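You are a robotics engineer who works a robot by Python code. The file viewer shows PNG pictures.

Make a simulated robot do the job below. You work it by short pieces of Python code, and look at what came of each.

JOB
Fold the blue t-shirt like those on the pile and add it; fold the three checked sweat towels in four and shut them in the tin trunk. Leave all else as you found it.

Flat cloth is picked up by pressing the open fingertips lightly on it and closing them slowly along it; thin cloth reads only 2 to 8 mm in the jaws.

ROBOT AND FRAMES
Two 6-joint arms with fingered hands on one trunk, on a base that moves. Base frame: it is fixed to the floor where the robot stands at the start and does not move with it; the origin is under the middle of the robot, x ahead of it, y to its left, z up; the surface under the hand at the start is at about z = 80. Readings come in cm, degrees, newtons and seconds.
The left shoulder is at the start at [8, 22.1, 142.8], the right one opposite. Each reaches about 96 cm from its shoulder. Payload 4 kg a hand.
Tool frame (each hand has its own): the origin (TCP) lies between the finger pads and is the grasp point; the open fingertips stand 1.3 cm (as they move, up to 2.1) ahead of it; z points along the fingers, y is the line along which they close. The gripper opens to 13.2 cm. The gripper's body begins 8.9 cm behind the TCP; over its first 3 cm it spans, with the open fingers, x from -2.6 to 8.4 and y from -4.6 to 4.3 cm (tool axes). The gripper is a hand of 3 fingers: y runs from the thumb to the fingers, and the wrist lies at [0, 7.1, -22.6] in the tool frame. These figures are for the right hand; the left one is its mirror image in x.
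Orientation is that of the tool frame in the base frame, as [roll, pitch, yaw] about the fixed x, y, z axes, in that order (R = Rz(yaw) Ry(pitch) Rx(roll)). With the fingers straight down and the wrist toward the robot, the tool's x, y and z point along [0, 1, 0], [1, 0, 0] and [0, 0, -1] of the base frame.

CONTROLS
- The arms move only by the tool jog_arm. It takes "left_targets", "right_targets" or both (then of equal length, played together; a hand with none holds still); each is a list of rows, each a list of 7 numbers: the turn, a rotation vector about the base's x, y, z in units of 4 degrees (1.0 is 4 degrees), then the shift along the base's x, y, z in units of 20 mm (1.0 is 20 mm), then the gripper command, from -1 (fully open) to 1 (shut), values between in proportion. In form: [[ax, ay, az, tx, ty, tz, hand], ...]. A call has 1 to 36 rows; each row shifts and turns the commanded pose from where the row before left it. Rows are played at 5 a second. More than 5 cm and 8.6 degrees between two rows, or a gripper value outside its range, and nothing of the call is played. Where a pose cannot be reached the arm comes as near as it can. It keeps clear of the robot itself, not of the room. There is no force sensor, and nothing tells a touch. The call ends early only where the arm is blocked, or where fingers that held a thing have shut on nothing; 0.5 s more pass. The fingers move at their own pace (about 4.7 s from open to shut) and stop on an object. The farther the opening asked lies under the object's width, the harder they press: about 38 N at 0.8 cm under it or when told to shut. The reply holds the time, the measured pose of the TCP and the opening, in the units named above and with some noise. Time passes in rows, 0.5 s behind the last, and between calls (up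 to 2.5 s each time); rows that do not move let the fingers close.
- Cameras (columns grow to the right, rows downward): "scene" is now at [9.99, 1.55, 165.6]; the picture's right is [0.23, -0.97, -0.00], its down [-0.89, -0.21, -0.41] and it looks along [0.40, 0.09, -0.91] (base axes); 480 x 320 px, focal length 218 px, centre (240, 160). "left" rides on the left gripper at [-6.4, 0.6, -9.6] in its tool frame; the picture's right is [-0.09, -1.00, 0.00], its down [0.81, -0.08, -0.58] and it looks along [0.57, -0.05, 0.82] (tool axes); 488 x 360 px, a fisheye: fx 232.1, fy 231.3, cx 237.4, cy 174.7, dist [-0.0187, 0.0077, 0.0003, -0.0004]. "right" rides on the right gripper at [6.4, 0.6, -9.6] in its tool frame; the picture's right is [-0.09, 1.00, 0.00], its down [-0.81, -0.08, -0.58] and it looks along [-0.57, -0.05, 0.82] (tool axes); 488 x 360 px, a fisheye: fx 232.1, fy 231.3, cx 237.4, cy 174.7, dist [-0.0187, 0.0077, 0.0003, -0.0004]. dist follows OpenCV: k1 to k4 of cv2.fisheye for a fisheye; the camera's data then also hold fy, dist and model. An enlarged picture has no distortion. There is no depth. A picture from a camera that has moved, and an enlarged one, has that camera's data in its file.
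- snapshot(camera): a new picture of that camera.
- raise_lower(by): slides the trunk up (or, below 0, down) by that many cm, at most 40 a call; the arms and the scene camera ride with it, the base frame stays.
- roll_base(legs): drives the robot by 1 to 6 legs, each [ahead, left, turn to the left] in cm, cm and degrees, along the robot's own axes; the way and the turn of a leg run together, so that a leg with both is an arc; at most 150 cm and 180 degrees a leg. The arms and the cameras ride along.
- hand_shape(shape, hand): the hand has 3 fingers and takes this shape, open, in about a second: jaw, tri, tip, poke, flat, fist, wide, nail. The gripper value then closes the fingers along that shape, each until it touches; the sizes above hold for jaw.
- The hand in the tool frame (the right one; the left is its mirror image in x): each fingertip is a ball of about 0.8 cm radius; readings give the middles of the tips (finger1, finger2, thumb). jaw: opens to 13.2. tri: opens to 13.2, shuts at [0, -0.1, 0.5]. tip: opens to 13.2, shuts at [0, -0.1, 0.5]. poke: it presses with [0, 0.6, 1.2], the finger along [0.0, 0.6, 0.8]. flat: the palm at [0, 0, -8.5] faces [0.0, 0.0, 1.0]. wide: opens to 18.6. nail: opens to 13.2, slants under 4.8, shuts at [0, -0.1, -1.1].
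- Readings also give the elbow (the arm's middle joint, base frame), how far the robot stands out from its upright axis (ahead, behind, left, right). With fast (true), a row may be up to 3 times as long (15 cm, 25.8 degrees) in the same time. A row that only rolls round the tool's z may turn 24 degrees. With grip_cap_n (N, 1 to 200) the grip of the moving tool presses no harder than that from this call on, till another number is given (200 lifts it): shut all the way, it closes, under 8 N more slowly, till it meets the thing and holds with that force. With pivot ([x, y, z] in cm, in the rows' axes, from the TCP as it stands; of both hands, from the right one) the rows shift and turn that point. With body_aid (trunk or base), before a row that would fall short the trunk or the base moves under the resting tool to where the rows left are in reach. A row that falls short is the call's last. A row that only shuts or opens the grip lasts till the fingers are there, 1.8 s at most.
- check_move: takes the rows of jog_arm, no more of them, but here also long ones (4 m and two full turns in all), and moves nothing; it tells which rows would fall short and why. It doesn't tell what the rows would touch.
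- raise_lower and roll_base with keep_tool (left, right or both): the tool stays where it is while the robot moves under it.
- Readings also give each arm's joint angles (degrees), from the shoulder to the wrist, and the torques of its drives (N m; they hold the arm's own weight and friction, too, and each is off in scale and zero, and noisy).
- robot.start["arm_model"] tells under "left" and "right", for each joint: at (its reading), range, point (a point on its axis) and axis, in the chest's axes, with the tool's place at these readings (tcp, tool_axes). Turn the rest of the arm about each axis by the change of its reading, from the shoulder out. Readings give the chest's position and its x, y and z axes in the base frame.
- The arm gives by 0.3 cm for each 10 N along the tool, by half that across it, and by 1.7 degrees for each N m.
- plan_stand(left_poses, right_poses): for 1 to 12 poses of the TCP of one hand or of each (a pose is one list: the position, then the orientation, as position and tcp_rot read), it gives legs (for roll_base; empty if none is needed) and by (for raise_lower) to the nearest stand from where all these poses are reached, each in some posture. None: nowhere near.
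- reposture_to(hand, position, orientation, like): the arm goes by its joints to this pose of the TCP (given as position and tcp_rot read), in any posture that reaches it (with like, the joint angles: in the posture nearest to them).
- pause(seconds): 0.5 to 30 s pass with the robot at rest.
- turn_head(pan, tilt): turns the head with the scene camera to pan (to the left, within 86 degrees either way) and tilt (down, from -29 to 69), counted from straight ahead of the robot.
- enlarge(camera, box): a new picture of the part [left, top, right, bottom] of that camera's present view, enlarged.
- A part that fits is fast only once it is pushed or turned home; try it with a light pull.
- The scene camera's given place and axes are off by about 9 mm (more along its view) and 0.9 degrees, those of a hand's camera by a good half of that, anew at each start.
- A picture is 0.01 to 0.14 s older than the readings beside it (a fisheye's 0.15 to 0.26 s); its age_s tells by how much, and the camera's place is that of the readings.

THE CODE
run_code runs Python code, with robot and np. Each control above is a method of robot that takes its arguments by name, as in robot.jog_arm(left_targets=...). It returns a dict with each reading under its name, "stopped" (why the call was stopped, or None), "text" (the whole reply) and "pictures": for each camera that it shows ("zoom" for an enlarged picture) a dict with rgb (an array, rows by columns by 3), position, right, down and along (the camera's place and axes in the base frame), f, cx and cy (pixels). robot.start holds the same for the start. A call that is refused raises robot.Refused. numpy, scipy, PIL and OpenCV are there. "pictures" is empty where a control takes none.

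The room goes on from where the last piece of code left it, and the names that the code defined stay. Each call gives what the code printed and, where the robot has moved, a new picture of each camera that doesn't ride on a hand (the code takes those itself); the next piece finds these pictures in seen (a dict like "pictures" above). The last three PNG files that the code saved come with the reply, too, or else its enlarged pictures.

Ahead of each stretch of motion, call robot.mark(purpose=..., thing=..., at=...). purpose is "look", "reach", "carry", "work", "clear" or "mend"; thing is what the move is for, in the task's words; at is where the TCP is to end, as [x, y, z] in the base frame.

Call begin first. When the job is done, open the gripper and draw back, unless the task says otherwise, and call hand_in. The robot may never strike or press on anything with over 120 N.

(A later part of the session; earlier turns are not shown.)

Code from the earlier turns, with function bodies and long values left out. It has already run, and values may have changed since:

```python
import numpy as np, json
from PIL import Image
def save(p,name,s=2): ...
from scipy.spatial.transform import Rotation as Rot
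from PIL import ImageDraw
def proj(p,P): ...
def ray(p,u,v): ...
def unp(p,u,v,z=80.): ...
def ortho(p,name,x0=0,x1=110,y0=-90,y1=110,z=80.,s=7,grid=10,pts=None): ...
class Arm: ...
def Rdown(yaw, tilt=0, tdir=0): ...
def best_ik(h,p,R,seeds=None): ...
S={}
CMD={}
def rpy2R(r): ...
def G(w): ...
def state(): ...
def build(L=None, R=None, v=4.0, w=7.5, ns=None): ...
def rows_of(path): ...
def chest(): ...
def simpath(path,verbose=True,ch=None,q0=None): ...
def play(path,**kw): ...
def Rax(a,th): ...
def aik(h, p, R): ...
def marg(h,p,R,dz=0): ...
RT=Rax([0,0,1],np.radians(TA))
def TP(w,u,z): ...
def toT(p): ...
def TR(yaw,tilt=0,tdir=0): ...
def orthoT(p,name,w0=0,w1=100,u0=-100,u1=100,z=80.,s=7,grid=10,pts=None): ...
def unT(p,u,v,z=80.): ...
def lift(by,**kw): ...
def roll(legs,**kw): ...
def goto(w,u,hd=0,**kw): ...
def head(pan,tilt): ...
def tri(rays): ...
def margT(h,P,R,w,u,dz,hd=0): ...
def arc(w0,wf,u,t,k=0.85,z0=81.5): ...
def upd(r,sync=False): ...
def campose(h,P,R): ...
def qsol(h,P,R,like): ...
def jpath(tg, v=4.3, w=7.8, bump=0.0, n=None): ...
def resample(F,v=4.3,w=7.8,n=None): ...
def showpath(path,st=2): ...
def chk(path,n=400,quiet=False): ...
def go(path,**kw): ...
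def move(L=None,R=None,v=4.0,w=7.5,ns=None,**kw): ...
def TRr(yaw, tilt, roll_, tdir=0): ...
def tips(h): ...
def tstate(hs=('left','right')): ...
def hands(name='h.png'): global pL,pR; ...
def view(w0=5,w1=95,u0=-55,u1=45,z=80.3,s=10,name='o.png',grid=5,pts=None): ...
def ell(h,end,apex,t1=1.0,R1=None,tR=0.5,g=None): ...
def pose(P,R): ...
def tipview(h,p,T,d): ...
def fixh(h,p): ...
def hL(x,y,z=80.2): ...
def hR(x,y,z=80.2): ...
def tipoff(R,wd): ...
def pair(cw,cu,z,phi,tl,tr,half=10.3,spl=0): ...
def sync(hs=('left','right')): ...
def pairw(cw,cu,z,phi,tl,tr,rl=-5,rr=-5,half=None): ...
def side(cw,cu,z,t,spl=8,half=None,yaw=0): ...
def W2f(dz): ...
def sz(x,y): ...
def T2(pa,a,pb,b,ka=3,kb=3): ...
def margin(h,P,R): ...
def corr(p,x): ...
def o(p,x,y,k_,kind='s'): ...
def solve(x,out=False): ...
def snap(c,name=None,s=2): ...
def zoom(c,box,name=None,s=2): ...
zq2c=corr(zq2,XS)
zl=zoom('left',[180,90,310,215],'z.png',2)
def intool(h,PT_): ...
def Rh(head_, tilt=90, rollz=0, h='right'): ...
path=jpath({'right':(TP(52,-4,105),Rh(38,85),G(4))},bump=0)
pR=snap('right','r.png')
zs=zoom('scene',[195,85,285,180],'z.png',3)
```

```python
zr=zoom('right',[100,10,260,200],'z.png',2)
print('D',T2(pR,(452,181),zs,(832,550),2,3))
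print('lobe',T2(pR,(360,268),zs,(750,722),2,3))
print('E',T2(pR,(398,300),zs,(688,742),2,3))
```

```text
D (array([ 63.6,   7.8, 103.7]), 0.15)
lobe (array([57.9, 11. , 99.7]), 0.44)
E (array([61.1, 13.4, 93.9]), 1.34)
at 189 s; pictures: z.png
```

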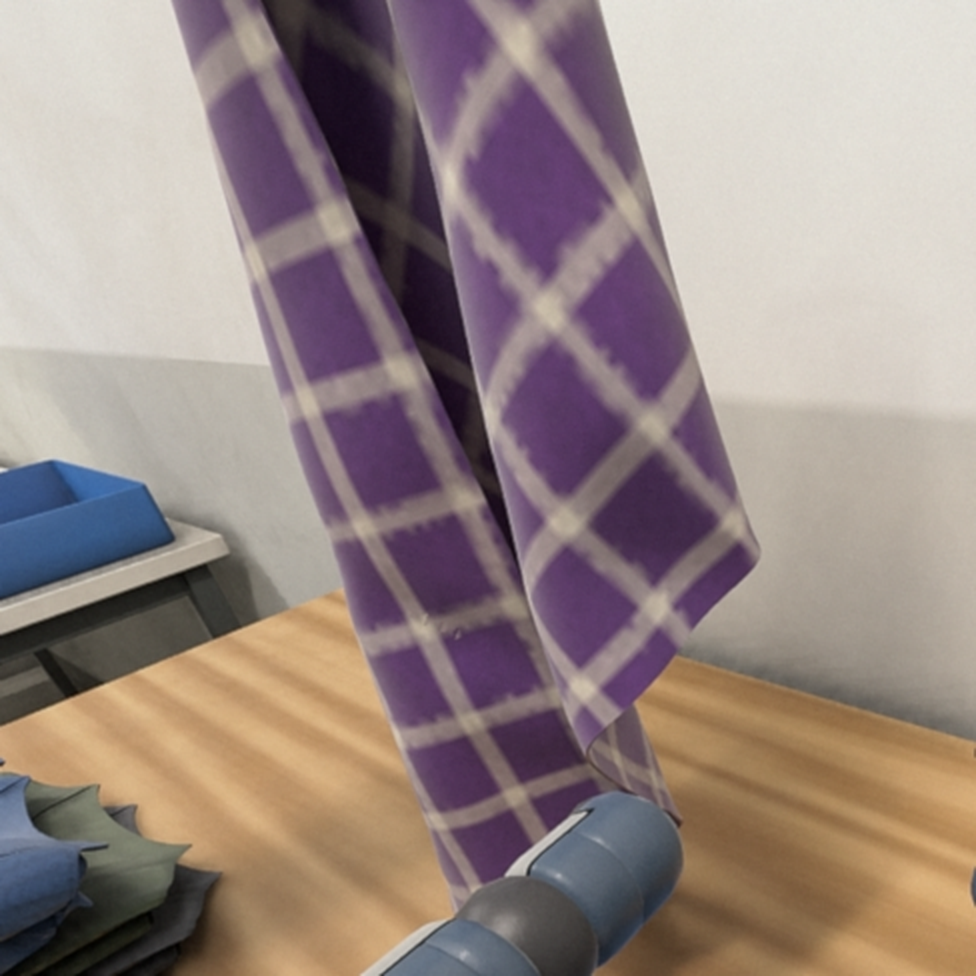

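```python
def overlay(pa,a,ka,pb,kb,name,zs_=np.arange(84,125,2)):
    # epipolar line of a pixel of pa, drawn in pb with heights
    im=Image.fromarray(pb['rgb']).resize((pb['rgb'].shape[1]*kb,pb['rgb'].shape[0]*kb),Image.LANCZOS); d=ImageDraw.Draw(im)
    for q,col in zip(a,('red','yellow','cyan','lime','orange')):
        for z_ in zs_:
            X=unp(pa,(q[0]+.5)/ka-.5,(q[1]+.5)/ka-.5,z_); c=(proj(pb,X)+.5)*kb
            d.ellipse([c[0]-2,c[1]-2,c[0]+2,c[1]+2],fill=col); d.text((c[0]+4,c[1]-5),'%g'%z_,fill=col)
    im.save(name)
overlay(zs,[(688,742),(420,780),(570,882),(597,500)],3,zr,2,'z.png',np.arange(80,120,3))
zoom('scene',[205,135,255,178],'z2.png',3);
```

```text
at 189 s; pictures: z.png, z2.png
```

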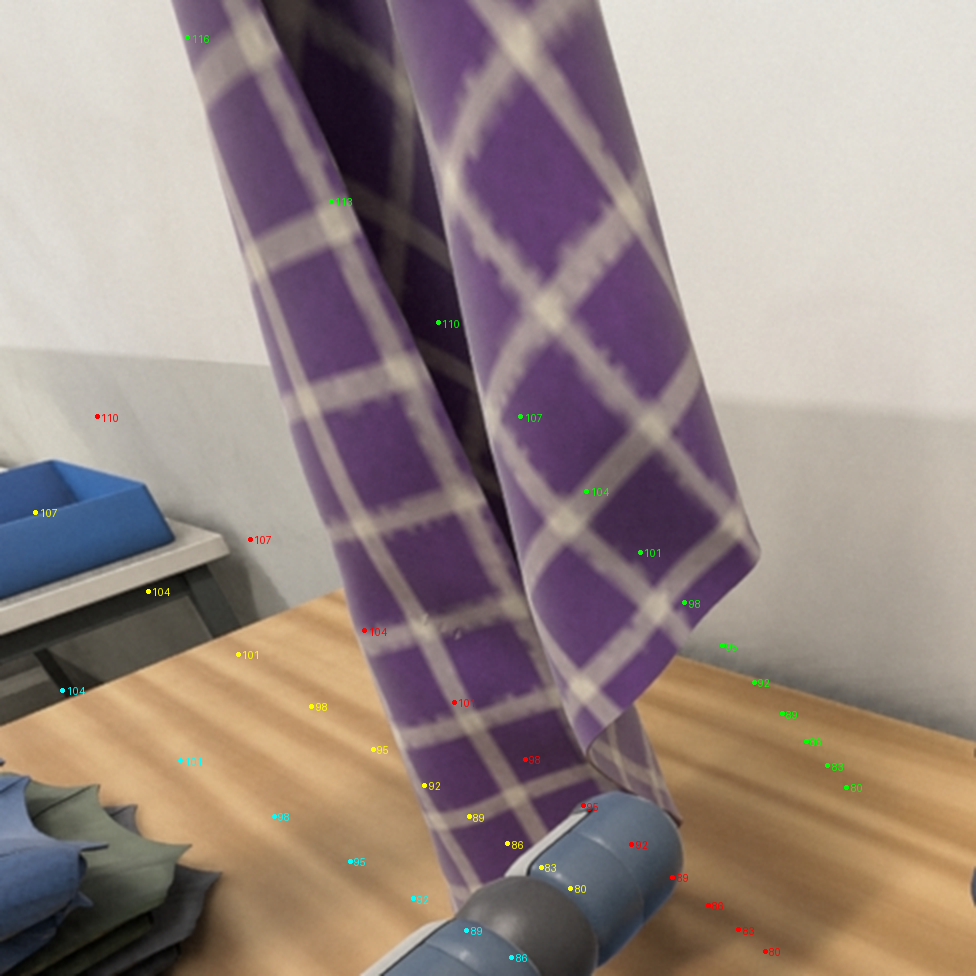

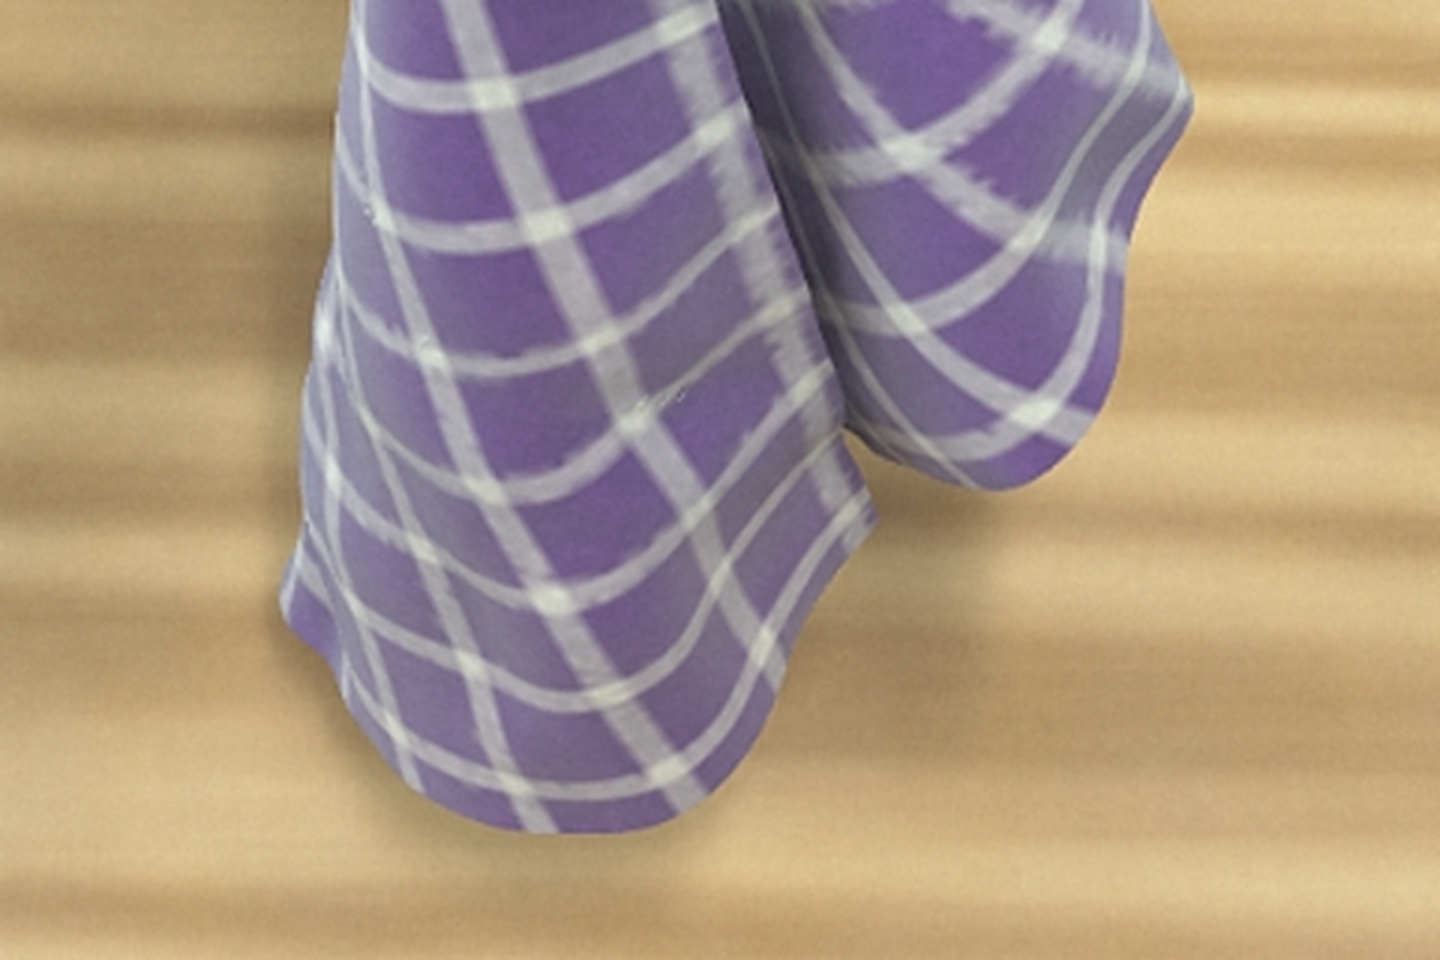

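```python
Rl=TR(-50,80,-50)@Rax([0,0,1],np.radians(55))
print(margin('left',TP(62,14,135),Rl))
robot.mark(purpose='work',thing='purple checked sweat towel',at=TP(62,14,135).tolist())
move([(TP(62,15,135),Rl,None)],w=4.5,ns=[2]); robot.pause(seconds=0.8); tstate()
zs=zoom('scene',[195,85,285,180],'z.png',3); pR=snap('right'); zr=zoom('right',[100,10,260,200],'z2.png',2)
```

```text
19
left T [ 62.02  15.03 135.02] cmd-meas [-0.02 -0.03 -0.02] w 0.27 tipz [133.19 135.36 134.24] tq [-0.91, 14.83, -0.33, 7.25, 0.26, 0.9, 0.08]
right T [ 51.96  -3.87 105.09] cmd-meas [-0.02  0.06 -0.03] w 4.07 tipz [105.45 103.05 104.23] tq [-0.54, 9.51, -0.42, 8.23, 1.14, -0.34, -0.34]
at 195 s; pictures: scene, z.png, z2.png
```

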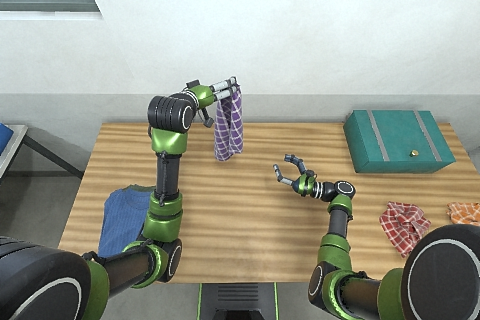

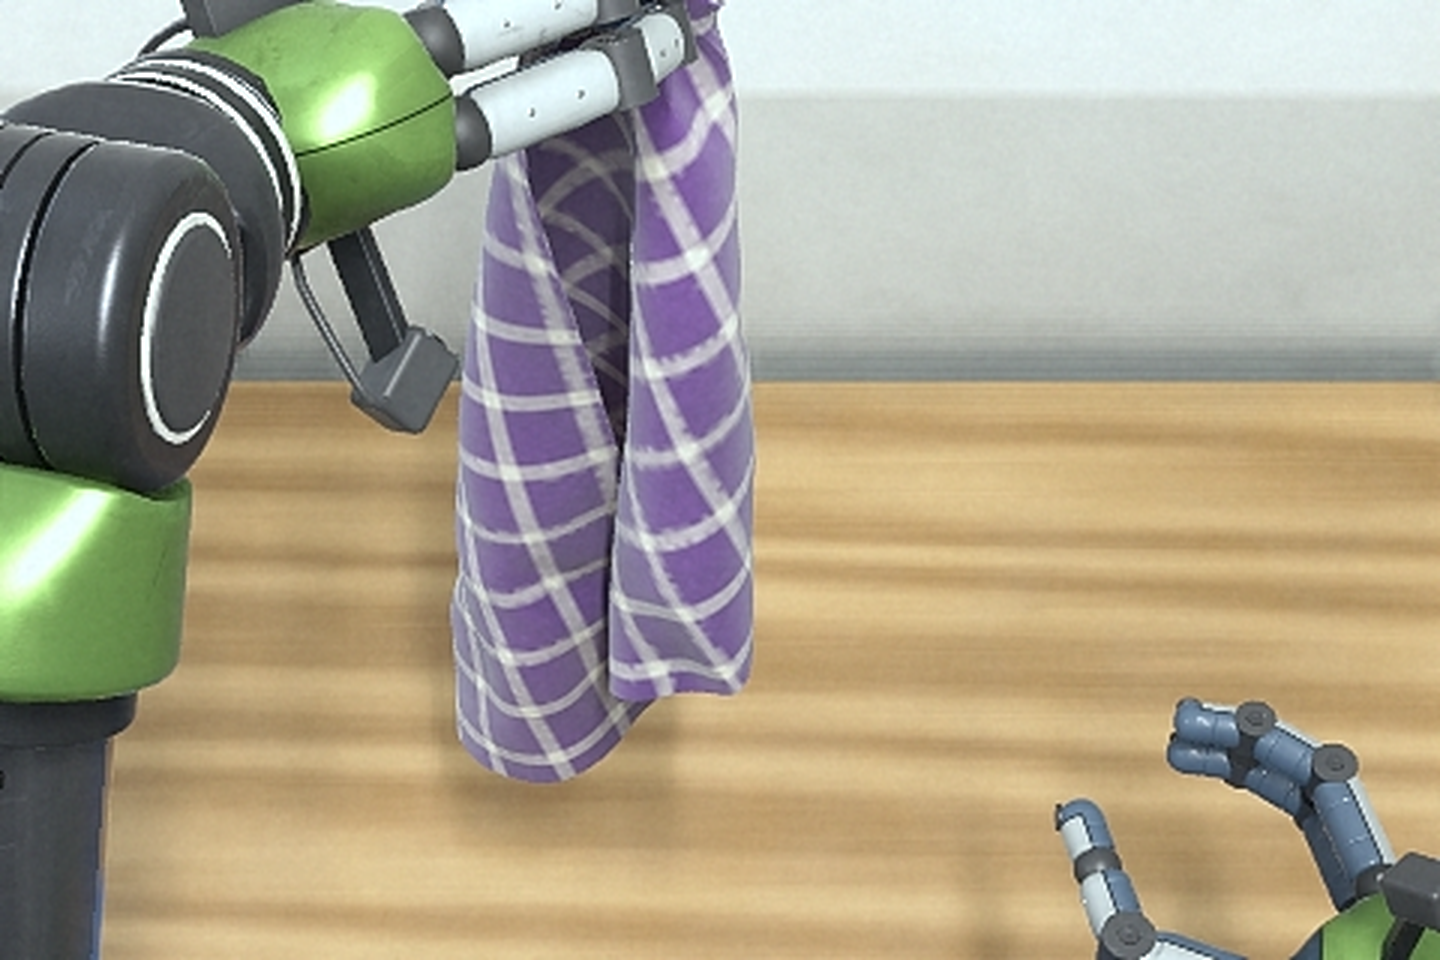

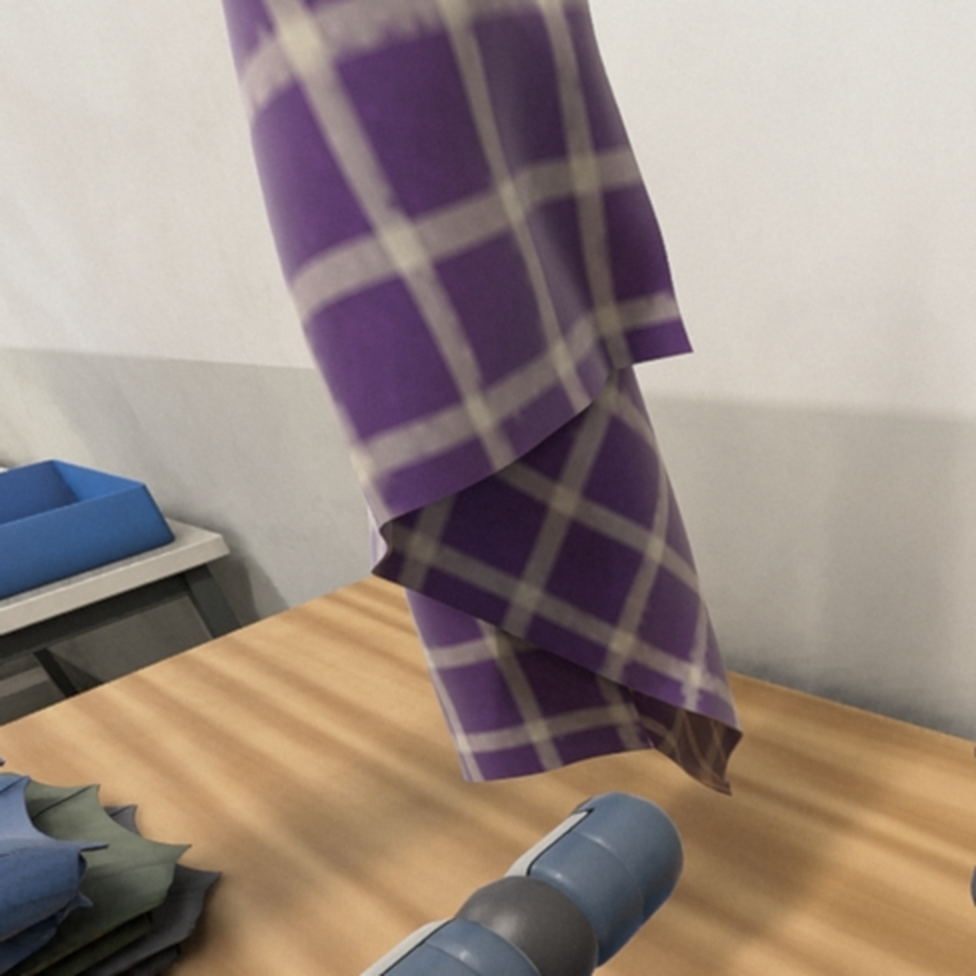

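```python
overlay(zr,[(652,745),(691,351),(730,795),(372,572),(465,780)],2,zs,3,'z.png',np.arange(84,112,1.5))
for n,a,b in(('fold',(372,572),(612,697)),('x1',(540,732),(553,762)),('x2',(462,742),(492,757))): print(n,T2(zr,a,zs,b,2,3))
def epi(pa,a,ka,pb,kb,name,ds):
    im=Image.fromarray(pb['rgb']).resize((pb['rgb'].shape[1]*kb,pb['rgb'].shape[0]*kb),Image.LANCZOS); d=ImageDraw.Draw(im)
    for q,col in zip(a,('red','yellow','cyan','lime','orange','white')):
        r_=ray(pa,(q[0]+.5)/ka-.5,(q[1]+.5)/ka-.5)
        for t in ds:
            X=pa['position']+r_*t; c=(proj(pb,X)+.5)*kb
            d.ellipse([c[0]-2,c[1]-2,c[0]+2,c[1]+2],fill=col); d.text((c[0]+4,c[1]-5),'%g'%t,fill=col)
    im.save(name)
zs2=zoom('scene',[205,120,255,168])
epi(zr,[(652,745),(691,351),(730,795),(372,572),(740,728)],2,zs2,3,'z.png',np.arange(20,50,2))
```

```text
fold (array([ 56.1,  16.7, 104.3]), 0.16)
x1 (array([59.9, 19.4, 94.7]), 1.62)
x2 (array([58.9, 22.4, 94.7]), 0.56)
at 195 s; pictures: z.png
```

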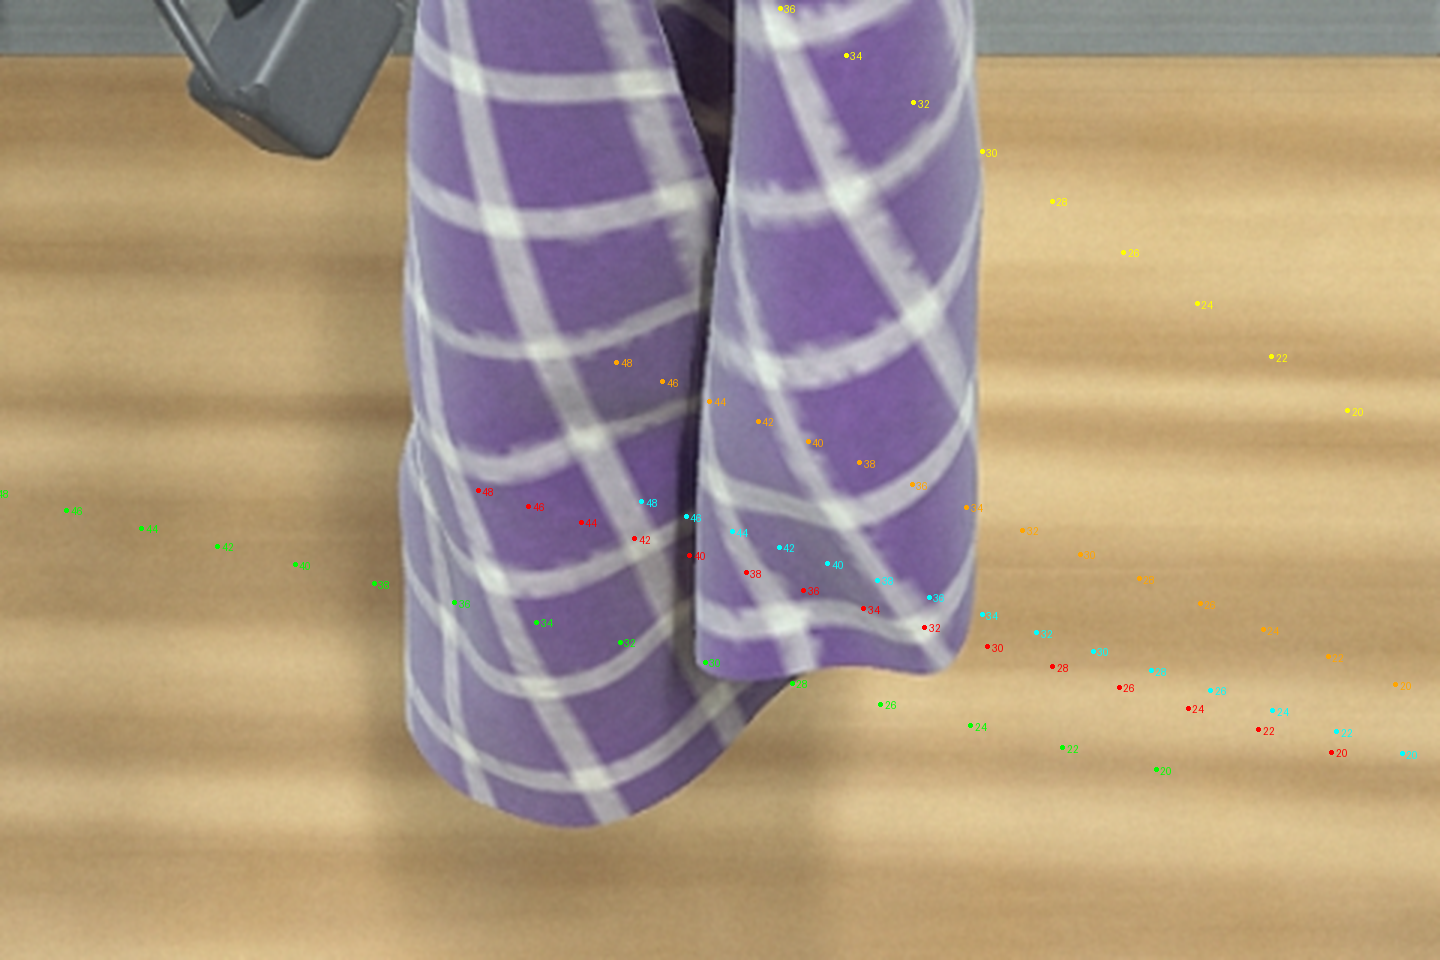

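```python
def along(p,q,k_,t): return toT(p['position']+ray(p,(q[0]+.5)/k_-.5,(q[1]+.5)/k_-.5)*t).round(1)
print('D',along(zr,(691,351),2,30),'E',along(zr,(652,745),2,34.5),'bend',along(zr,(612,368),2,28),'C',along(zr,(730,795),2,40))
R0=CMD['left'][1]
for spin in(-70,-85,-100,-115):
    best=max((margin('left',TP(w,u,z),Rax([0,0,1],np.radians(spin))@R0),w,u,z) for w in(45,50,55,60) for u in(5,12,20,28) for z in(131,134))
    print(spin,best)
print('second pick')
for psi in(30,45,60):
  for dz in(8,16):
    row=[]
    for cw in(38,44,50,56):
        c=np.array([cw,12.6]); d=np.array([np.cos(np.radians(psi)),np.sin(np.radians(psi))])*7.5
        row.append((round(margT('left',TP(*(c+d),81.3),TR(psi-90,-3,psi),1.7,12.6,dz)),round(margT('right',TP(*(c-d),81.3),TR(psi-90,28,psi),1.7,12.6,dz))))
    print(psi,dz,row)
```

```text
D [ 65.9  11.3 108.6] E [63.  14.  95.4] bend [ 62.8  11.4 108.7] C [67.3 14.6 90.1]
-70 (27, 60, 5, 131)
-85 (19, 60, 5, 131)
-100 (12, 60, 5, 134)
-115 (4, 55, 5, 131)
second pick
30 8 [(3, 39), (9, 47), (-99, 44), (-99, 42)]
30 16 [(10, 45), (-99, 53), (-99, 51), (-99, 40)]
45 8 [(-1, 33), (5, 30), (-99, 28), (-99, 28)]
45 16 [(19, 42), (-99, 40), (-99, 39), (-99, 30)]
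60 8 [(-3, 18), (1, 17), (12, 17), (-99, 18)]
60 16 [(15, 29), (-99, 28), (-99, 30), (-99, -99)]
at 195 s; pictures: none, as the robot has not moved
```

```python
Drel=np.array([3.9,-3.7,-26.4]); res=[]
for spin in(-95,-105,-115):
  for w in(52,57,62):
    for u in(6,12,18):
      for z in(129,133):
        ml=margin('left',TP(w,u,z),Rax([0,0,1],np.radians(spin))@R0)
        if ml<4: continue
        D_=np.array([w,u,z])+Rax([0,0,1],np.radians(spin))@Drel
        for hd in(45,55,65):
          for tl in(65,80):
            R=Rh(hd,tl); mr=min(margin('right',RT@D_+R[:,2]*1.5,R),margin('right',RT@D_-R[:,2]*6,R))
            if mr>=4: res.append((180+spin-hd,-min(ml,mr),spin,w,u,z,hd,tl))
for x in sorted(res)[:14]: print(x)
```

```text
(20, -6, -95, 62, 18, 129, 65, 65)
(20, -6, -95, 62, 18, 129, 65, 80)
(20, -5, -95, 62, 18, 133, 65, 65)
(20, -5, -95, 62, 18, 133, 65, 80)
(20, -4, -105, 57, 12, 129, 55, 65)
(20, -4, -105, 57, 12, 129, 55, 80)
(30, -9, -105, 57, 6, 129, 45, 65)
(30, -9, -105, 57, 6, 129, 45, 80)
(30, -8, -95, 57, 12, 129, 55, 65)
(30, -8, -95, 57, 12, 129, 55, 80)
(30, -8, -95, 62, 12, 129, 55, 65)
(30, -8, -95, 62, 12, 129, 55, 80)
(30, -8, -95, 62, 12, 133, 55, 80)
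(30, -7, -105, 57, 6, 133, 45, 65)
at 195 s; pictures: none, as the robot has not moved
```

```python
Rl=Rax([0,0,1],np.radians(-105))@R0; Rm=Rax([0,0,1],np.radians(-52))@R0
Rr=Rh(47,80); Dp=np.array([57,7.5,130])+Rax([0,0,1],np.radians(-105))@Drel
move([(TP(61,11,132),Rm,None),(TP(57,7.5,130),Rl,None)],[(RT@Dp-Rr[:,2]*11,Rr,None),(RT@Dp-Rr[:,2]*9,Rr,None)],w=5.5); robot.pause(seconds=0.6); tstate()
zs=zoom('scene',[205,85,295,185],'z.png',3); pR=snap('right','r.png')
```

```text
left T [ 57.08   7.53 130.02] cmd-meas [-0.08 -0.03 -0.02] w 0.08 tipz [128.36 130.42 129.36] tq [-0.36, 32.4, -0.84, 7.35, 1.09, -0.22, 0.08]
right T [ 46.37  -1.94 105.22] cmd-meas [-0.    0.14 -0.06] w 4.07 tipz [105.53 103.16 104.33] tq [-0.66, 8.23, -0.14, 8.09, 1.17, -0.32, -0.31]
at 201 s; pictures: scene, z.png, r.png
```

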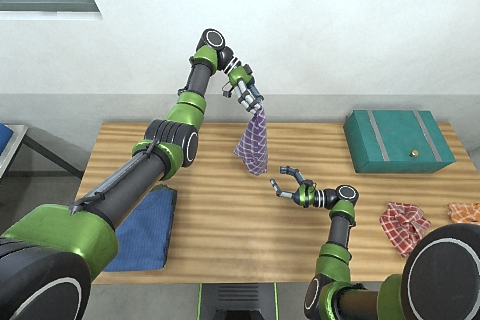

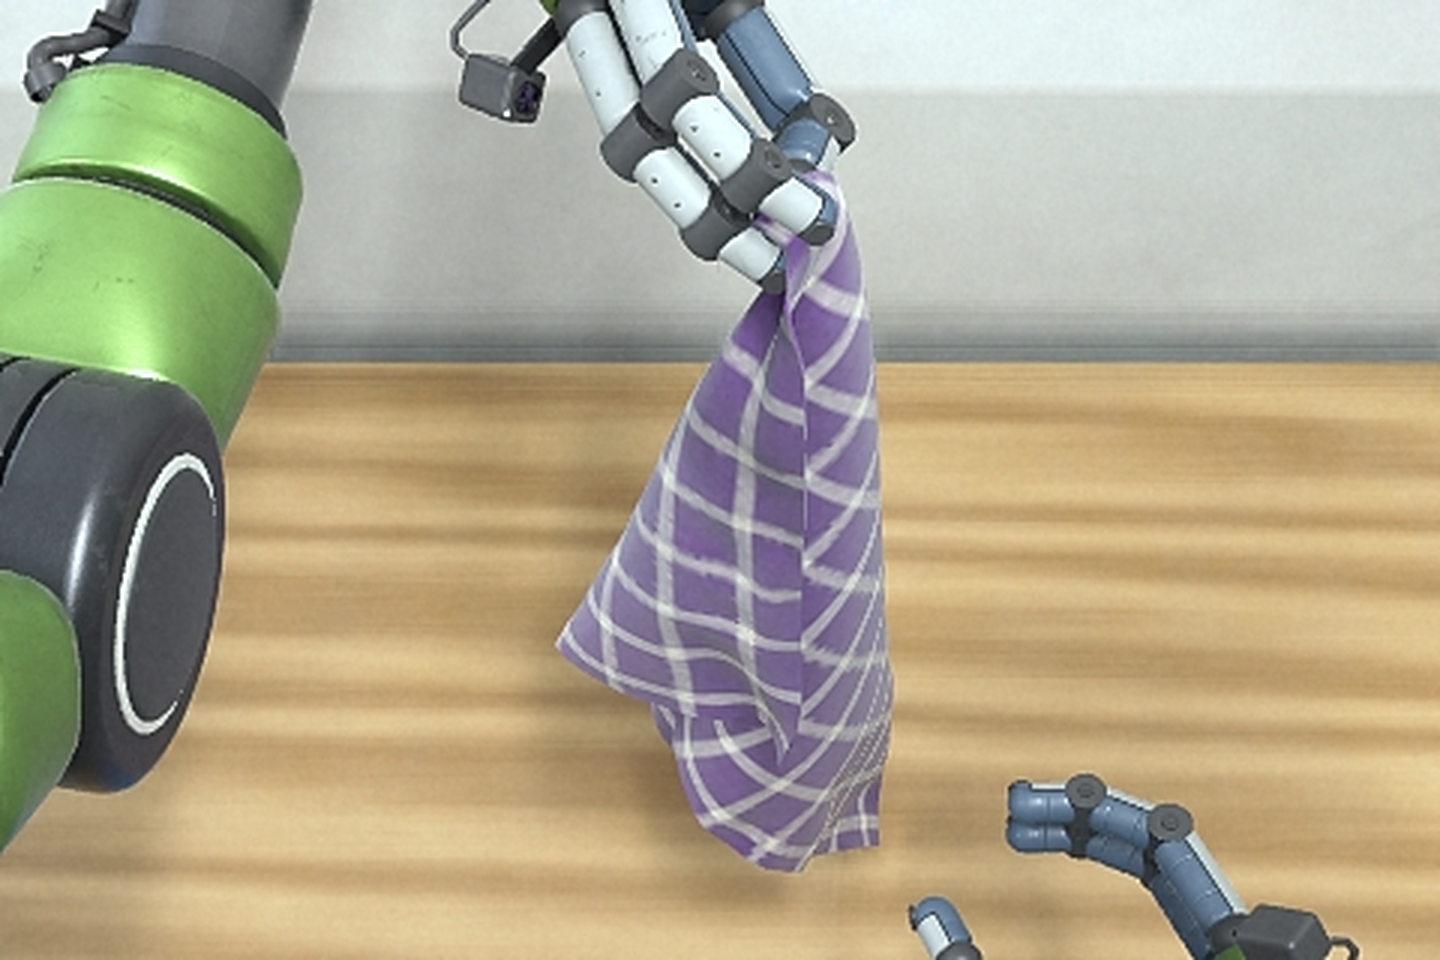

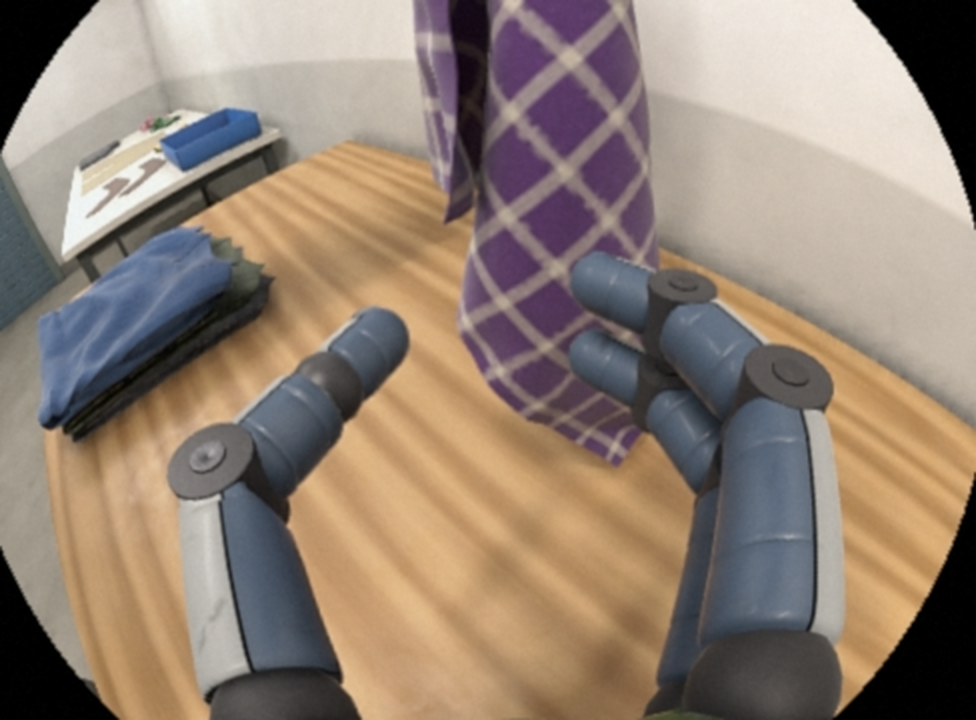

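```python
zr=zoom('right',[180,20,290,140],'z.png',2); zs=zoom('scene',[228,130,278,178],'z2.png',3)
print(T2(pR,(446,221),zs,proj(zs,pR['position']+ray(pR,223,110.5)*19)*3,2,3))
epi(pR,[(446,221),(452,100),(470,205),(433,170),(478,240)],2,zs,3,'z2.png',np.arange(14,34,1))
```

```text
(array([ 50.7,   5. , 104.4]), 0.01)
at 202 s; pictures: z.png, z2.png
```

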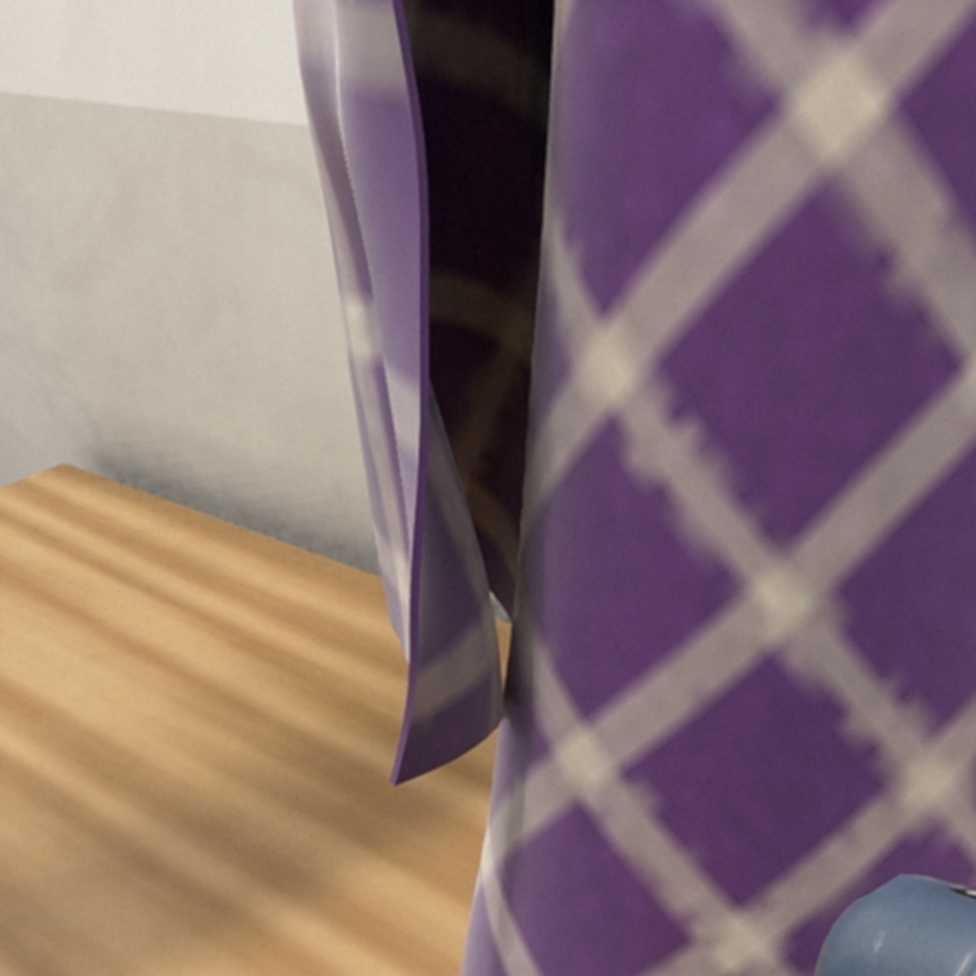

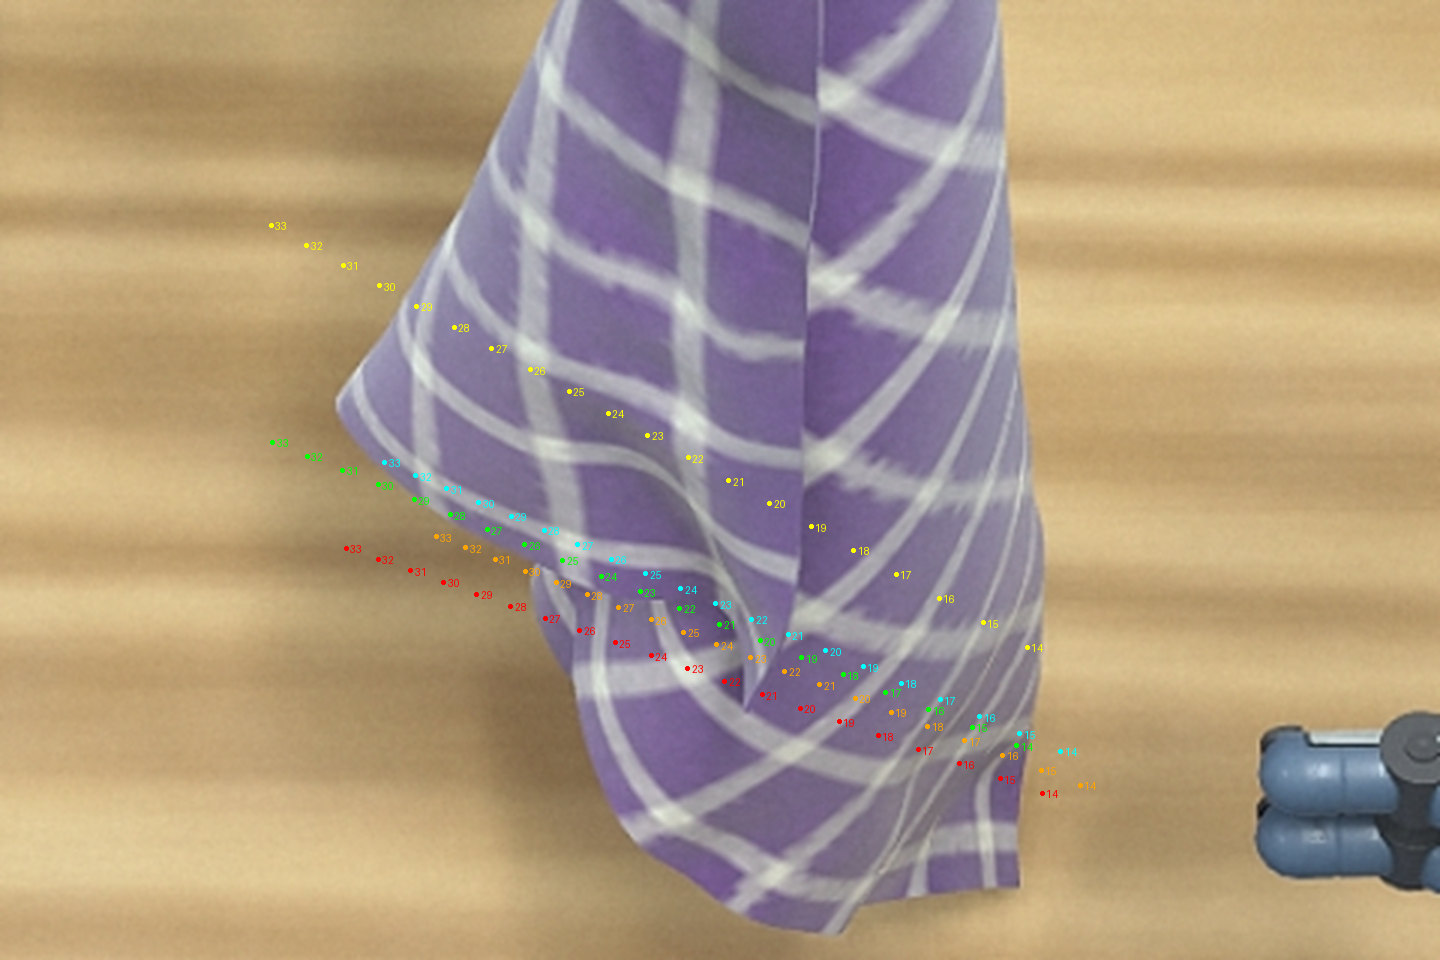

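```python
D_=along(pR,(446,221),2,21.4); Ee=along(pR,(452,100),2,19.3); print(D_,Ee,along(pR,(470,205),2,23))
sync(['right']); Rr=Rh(47,80)
Pg=RT@(D_+[0,0,2.0])+Rr[:,2]*1.2-Rr[:,1]*0.2
robot.mark(purpose='reach',thing='purple checked sweat towel',at=Pg.tolist())
move(None,[(Pg-Rr[:,2]*5,Rr,G(2.8)),(Pg,None,None)],v=[2,1.2]); tstate()
zr=zoom('right',[185,80,315,210],'z.png',2); zs=zoom('scene',[228,140,278,188],'z2.png',2)
```

```text
[ 51.9   6.7 103.2] [ 52.6   6.1 108.9] [ 54.    7.3 103. ]
left T [ 57.11   7.56 130.01] cmd-meas [-0.11 -0.06 -0.01] w 0.08 tipz [128.35 130.41 129.35] tq [0.33, 30.62, -0.53, 7.85, 1.14, -0.19, 0.27]
right T [ 52.56   7.69 105.02] cmd-meas [-0.    0.01 -0.03] w 2.85 tipz [105.28 102.93 104.14] tq [-0.06, 11.42, -0.22, 8.25, 1.18, -0.33, -0.34]
at 205 s; pictures: scene, z.png, z2.png
```

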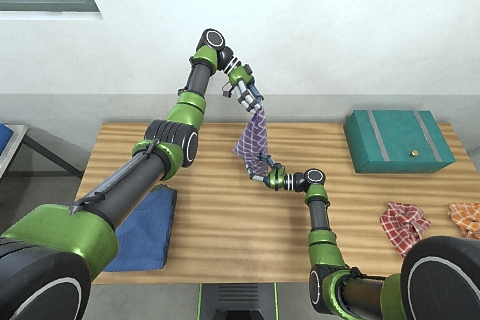

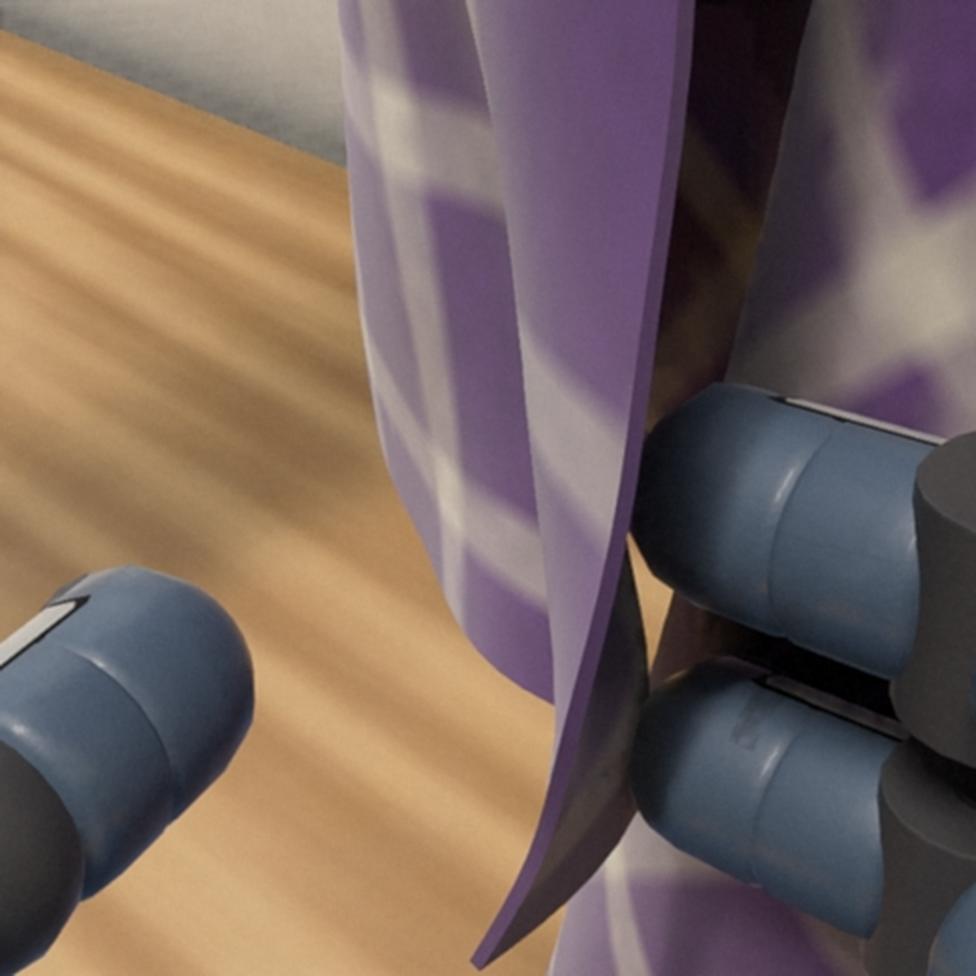

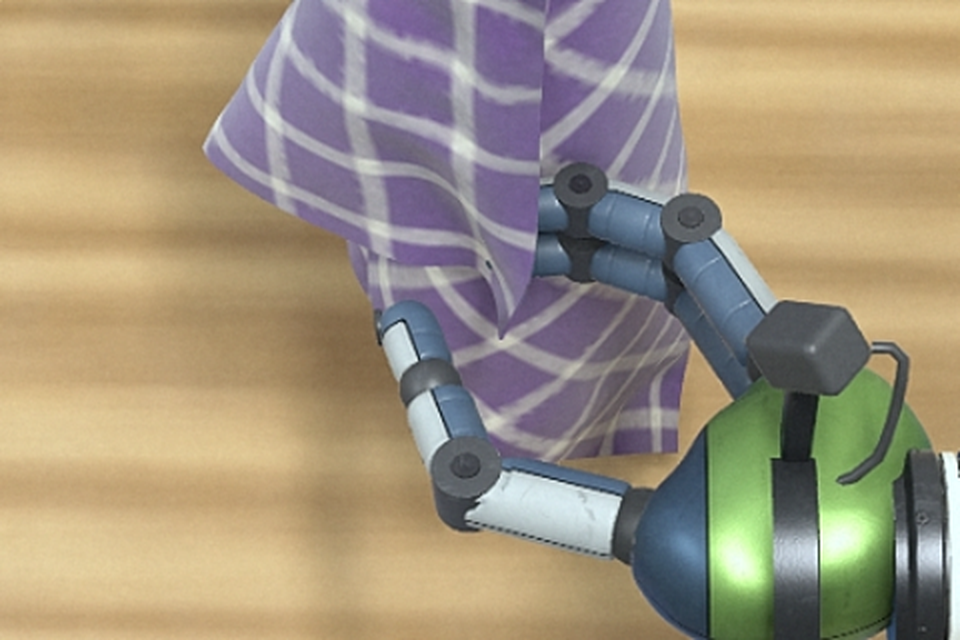

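```python
move(None,[(Pg+Rr[:,1]*0.7,None,1.0),(None,None,1.0)],ns=[6,1]); tstate()
def two(c,z,psi,half,tl,tr,sl=-30,sr=0):
    d=np.array([np.cos(np.radians(psi)),np.sin(np.radians(psi))]); n=np.array([-d[1],d[0]]); c=np.array(c,float)
    return (TP(*(c+n*half),z),TR(psi+sl,tl,psi+sl),None),(TP(*(c-n*half),z),TR(psi+sr,tr,psi+sr),None)
def dv(psi): return np.array([np.cos(np.radians(psi)),np.sin(np.radians(psi))])
for psi in(-40,):
  d=dv(psi)
  for C in((58,2),(61,2),(61,8),(64,8)):
    C=np.array(C); o_=[]
    for s_,z_,t_,dz in((-13,124,80,16),(-5,117,72,16),(-5,111,68,10),(10,101,55,4),(0,92,55,4),(-9,84,55,4)):
        l,r_=two(C+d*s_,z_,psi,12.3,t_,t_); o_.append((round(margT('left',*l[:2],1.7,12.6,dz)),round(margT('right',*r_[:2],1.7,12.6,dz))))
    pk=[(round(margT('left',TP(*(C-d*7.5),81.3),TR(psi-90,22,psi),1.7,12.6,dz)),round(margT('right',TP(*(C+d*7.5),81.3),TR(psi-90,-5,psi),1.7,12.6,dz))) for dz in(4,0,-4)]
    print(psi,C,o_,pk)
```

```text
left T [ 57.09   7.56 130.02] cmd-meas [-0.09 -0.06 -0.02] w 0.08 tipz [128.36 130.42 129.36] tq [-0.13, 32.06, -1.16, 7.26, 1.08, -0.07, 0.13]
right T [ 53.09   7.24 105.07] cmd-meas [-0.01 -0.02 -0.08] w 0.0 tipz [105.41 102.94 104.17] tq [-0.42, 10.27, -0.31, 8.72, 1.12, -0.22, -0.35]
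-40 [58  2] [(11, -3), (20, 12), (17, 10), (28, 12), (31, 24), (38, 33)] [(46, 43), (41, 49), (36, 43)]
-40 [61  2] [(12, 0), (22, 14), (19, 11), (29, 13), (34, 24), (40, 34)] [(48, 32), (43, 43), (38, 45)]
-40 [61  8] [(8, -3), (18, 9), (16, 7), (30, 11), (32, 22), (38, 31)] [(52, 30), (47, 42), (41, 41)]
-40 [64  8] [(10, -1), (21, 11), (18, 9), (18, 13), (36, 23), (41, 32)] [(54, 11), (49, 30), (43, 41)]
at 208 s; pictures: scene
```

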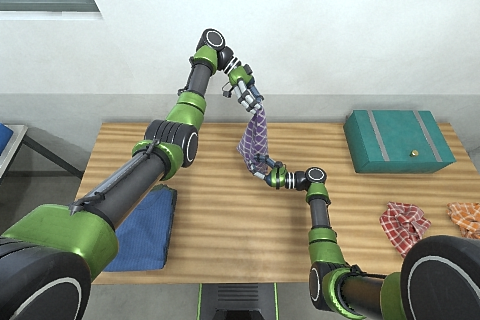

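```python
a=zoom('right',[185,80,315,210]); b=zoom('left',[170,90,300,220]); 
Image.fromarray(np.hstack([a['rgb'],b['rgb']])).resize((1600,800),Image.LANCZOS).save('z.png'); print(S['right_fingertips'],S['left_fingertips'])
```

```text
[[1.28, 0.55, 0.71], [-1.22, 0.61, 0.72], [0.01, -0.75, 0.63]] [[-1.15, 0.23, 0.38], [1.17, 0.54, 0.29], [-0.11, 0.28, -0.4]]
at 209 s; pictures: z.png
```

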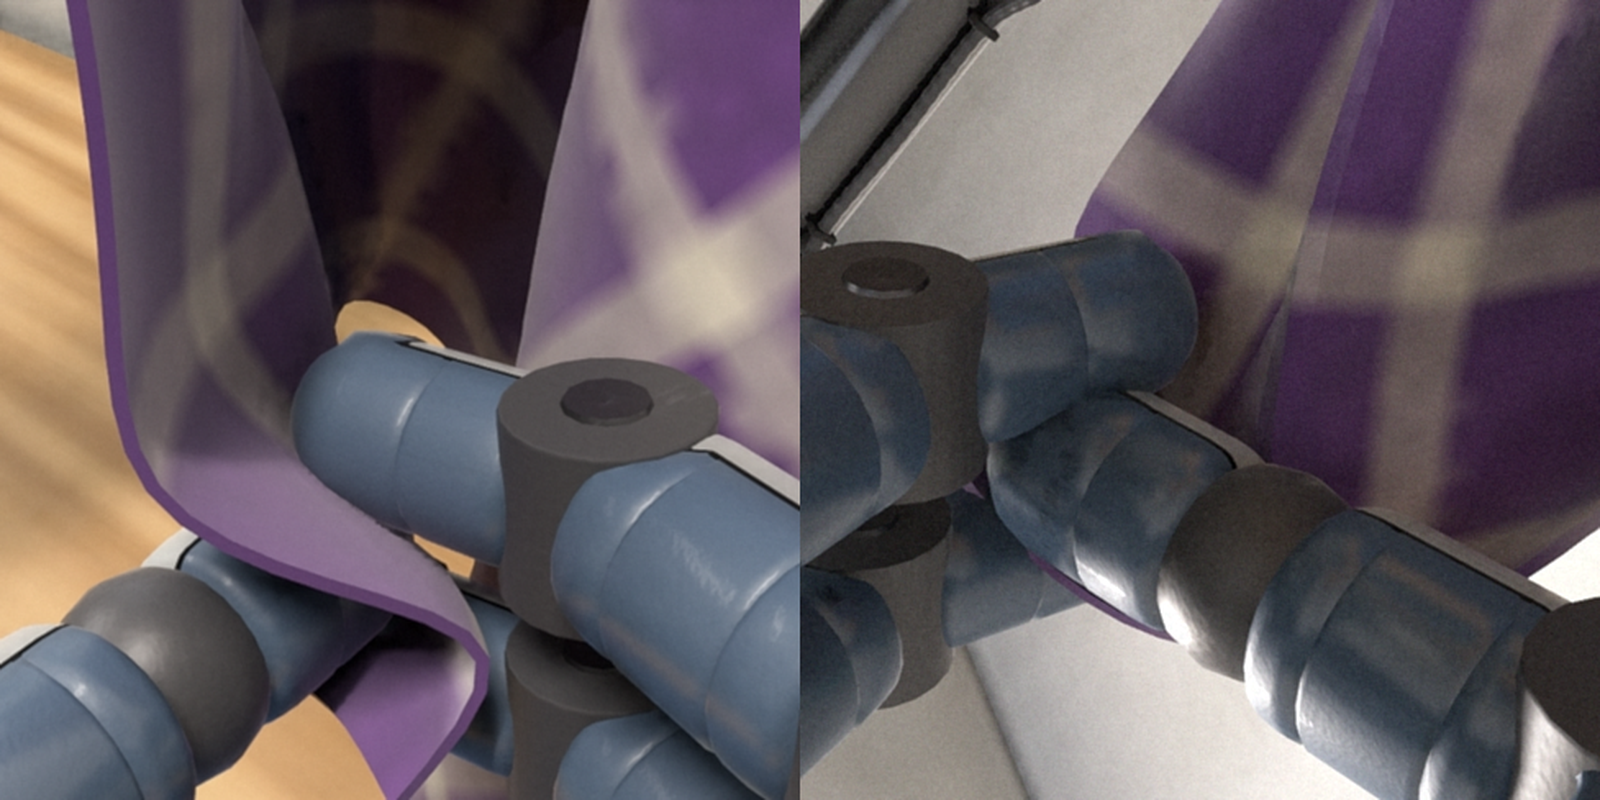

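```python
def slerp(Ra,Rb,t): return Rot.from_rotvec(Rot.from_matrix(Rb@Ra.T).as_rotvec()*t).as_matrix()@Ra
def spread(l,r_,slack=1.0,lead=(1,1)):
    a0,b0=CMD['left'][0].copy(),CMD['right'][0].copy(); Ra,Rb=CMD['left'][1],CMD['right'][1]
    m0,m1=(a0+b0)/2,(l[0]+r_[0])/2; d0,d1=(a0-b0)/2,(l[0]-r_[0])/2; n0,n1=np.linalg.norm(d0),np.linalg.norm(d1)
    ax=np.cross(d0,d1); ang=np.arctan2(np.linalg.norm(ax),d0@d1); ax/=np.linalg.norm(ax)
    def dd(t): return Rax(ax,ang*t)@d0/n0*(n0+(n1-n0)*t-slack*np.sin(np.pi*t))
    return {'left':lambda t:[m0+(m1-m0)*t+dd(t),slerp(Ra,l[1],t**lead[0]),1.0],'right':lambda t:[m0+(m1-m0)*t-dd(t),slerp(Rb,r_[1],t**lead[1]),1.0]}
PSI=-40; d=dv(PSI); C=np.array([61,2.])
l,r_=two((56,6),125,PSI,11.7,80,88)
path=resample(spread(l,r_,1.2),v=2.6,w=6.5); showpath(path,3); simpath(path)
robot.mark(purpose='work',thing='purple checked sweat towel',at=r_[0].tolist())
go(path); robot.pause(seconds=0.5); tstate(); zs=zoom('scene',[175,70,335,215],'z.png',3); hands()
```

```text
left [[59, 9, 130], [60, 11, 129], [61, 12, 129], [62, 14, 128], [63, 14, 126], [64, 15, 125]]
right [[52, 5, 108], [50, 3, 111], [50, 1, 114], [49, -1, 117], [49, -2, 121], [48, -3, 125]]
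left rows 18 maxerr 0.00 bad [] qmin [  -9.   17.    0.   49.   38. -107. -155.] qmax [  2.  49.   0. 100.  62. -98. -58.] end [  0.  17.   0. 100.  38. -99. -58.] step 6
right rows 18 maxerr 0.00 bad [] qmin [ -44.  -24.    0.   88.  -49. -103.   -4.] qmax [  7.  -8.   0. 133.  77. -68.  67.] end [ -44.   -9.    0.  125.  -49. -103.   66.] step 10
left T [ 63.6   15.16 124.99] cmd-meas [-0.08 -0.19  0.01] w 0.0 tipz [124.41 124.44 124.54] tq [0.13, 19.26, -0.48, 8.0, 1.04, 0.44, 0.02]
right T [ 48.49  -2.84 125.09] cmd-meas [-0.01 -0.12 -0.09] w 0.0 tipz [124.4  124.46 124.08] tq [-0.94, 8.55, -0.89, 9.32, -0.79, -0.01, -0.12]
at 215 s; pictures: scene, z.png, h.png
```

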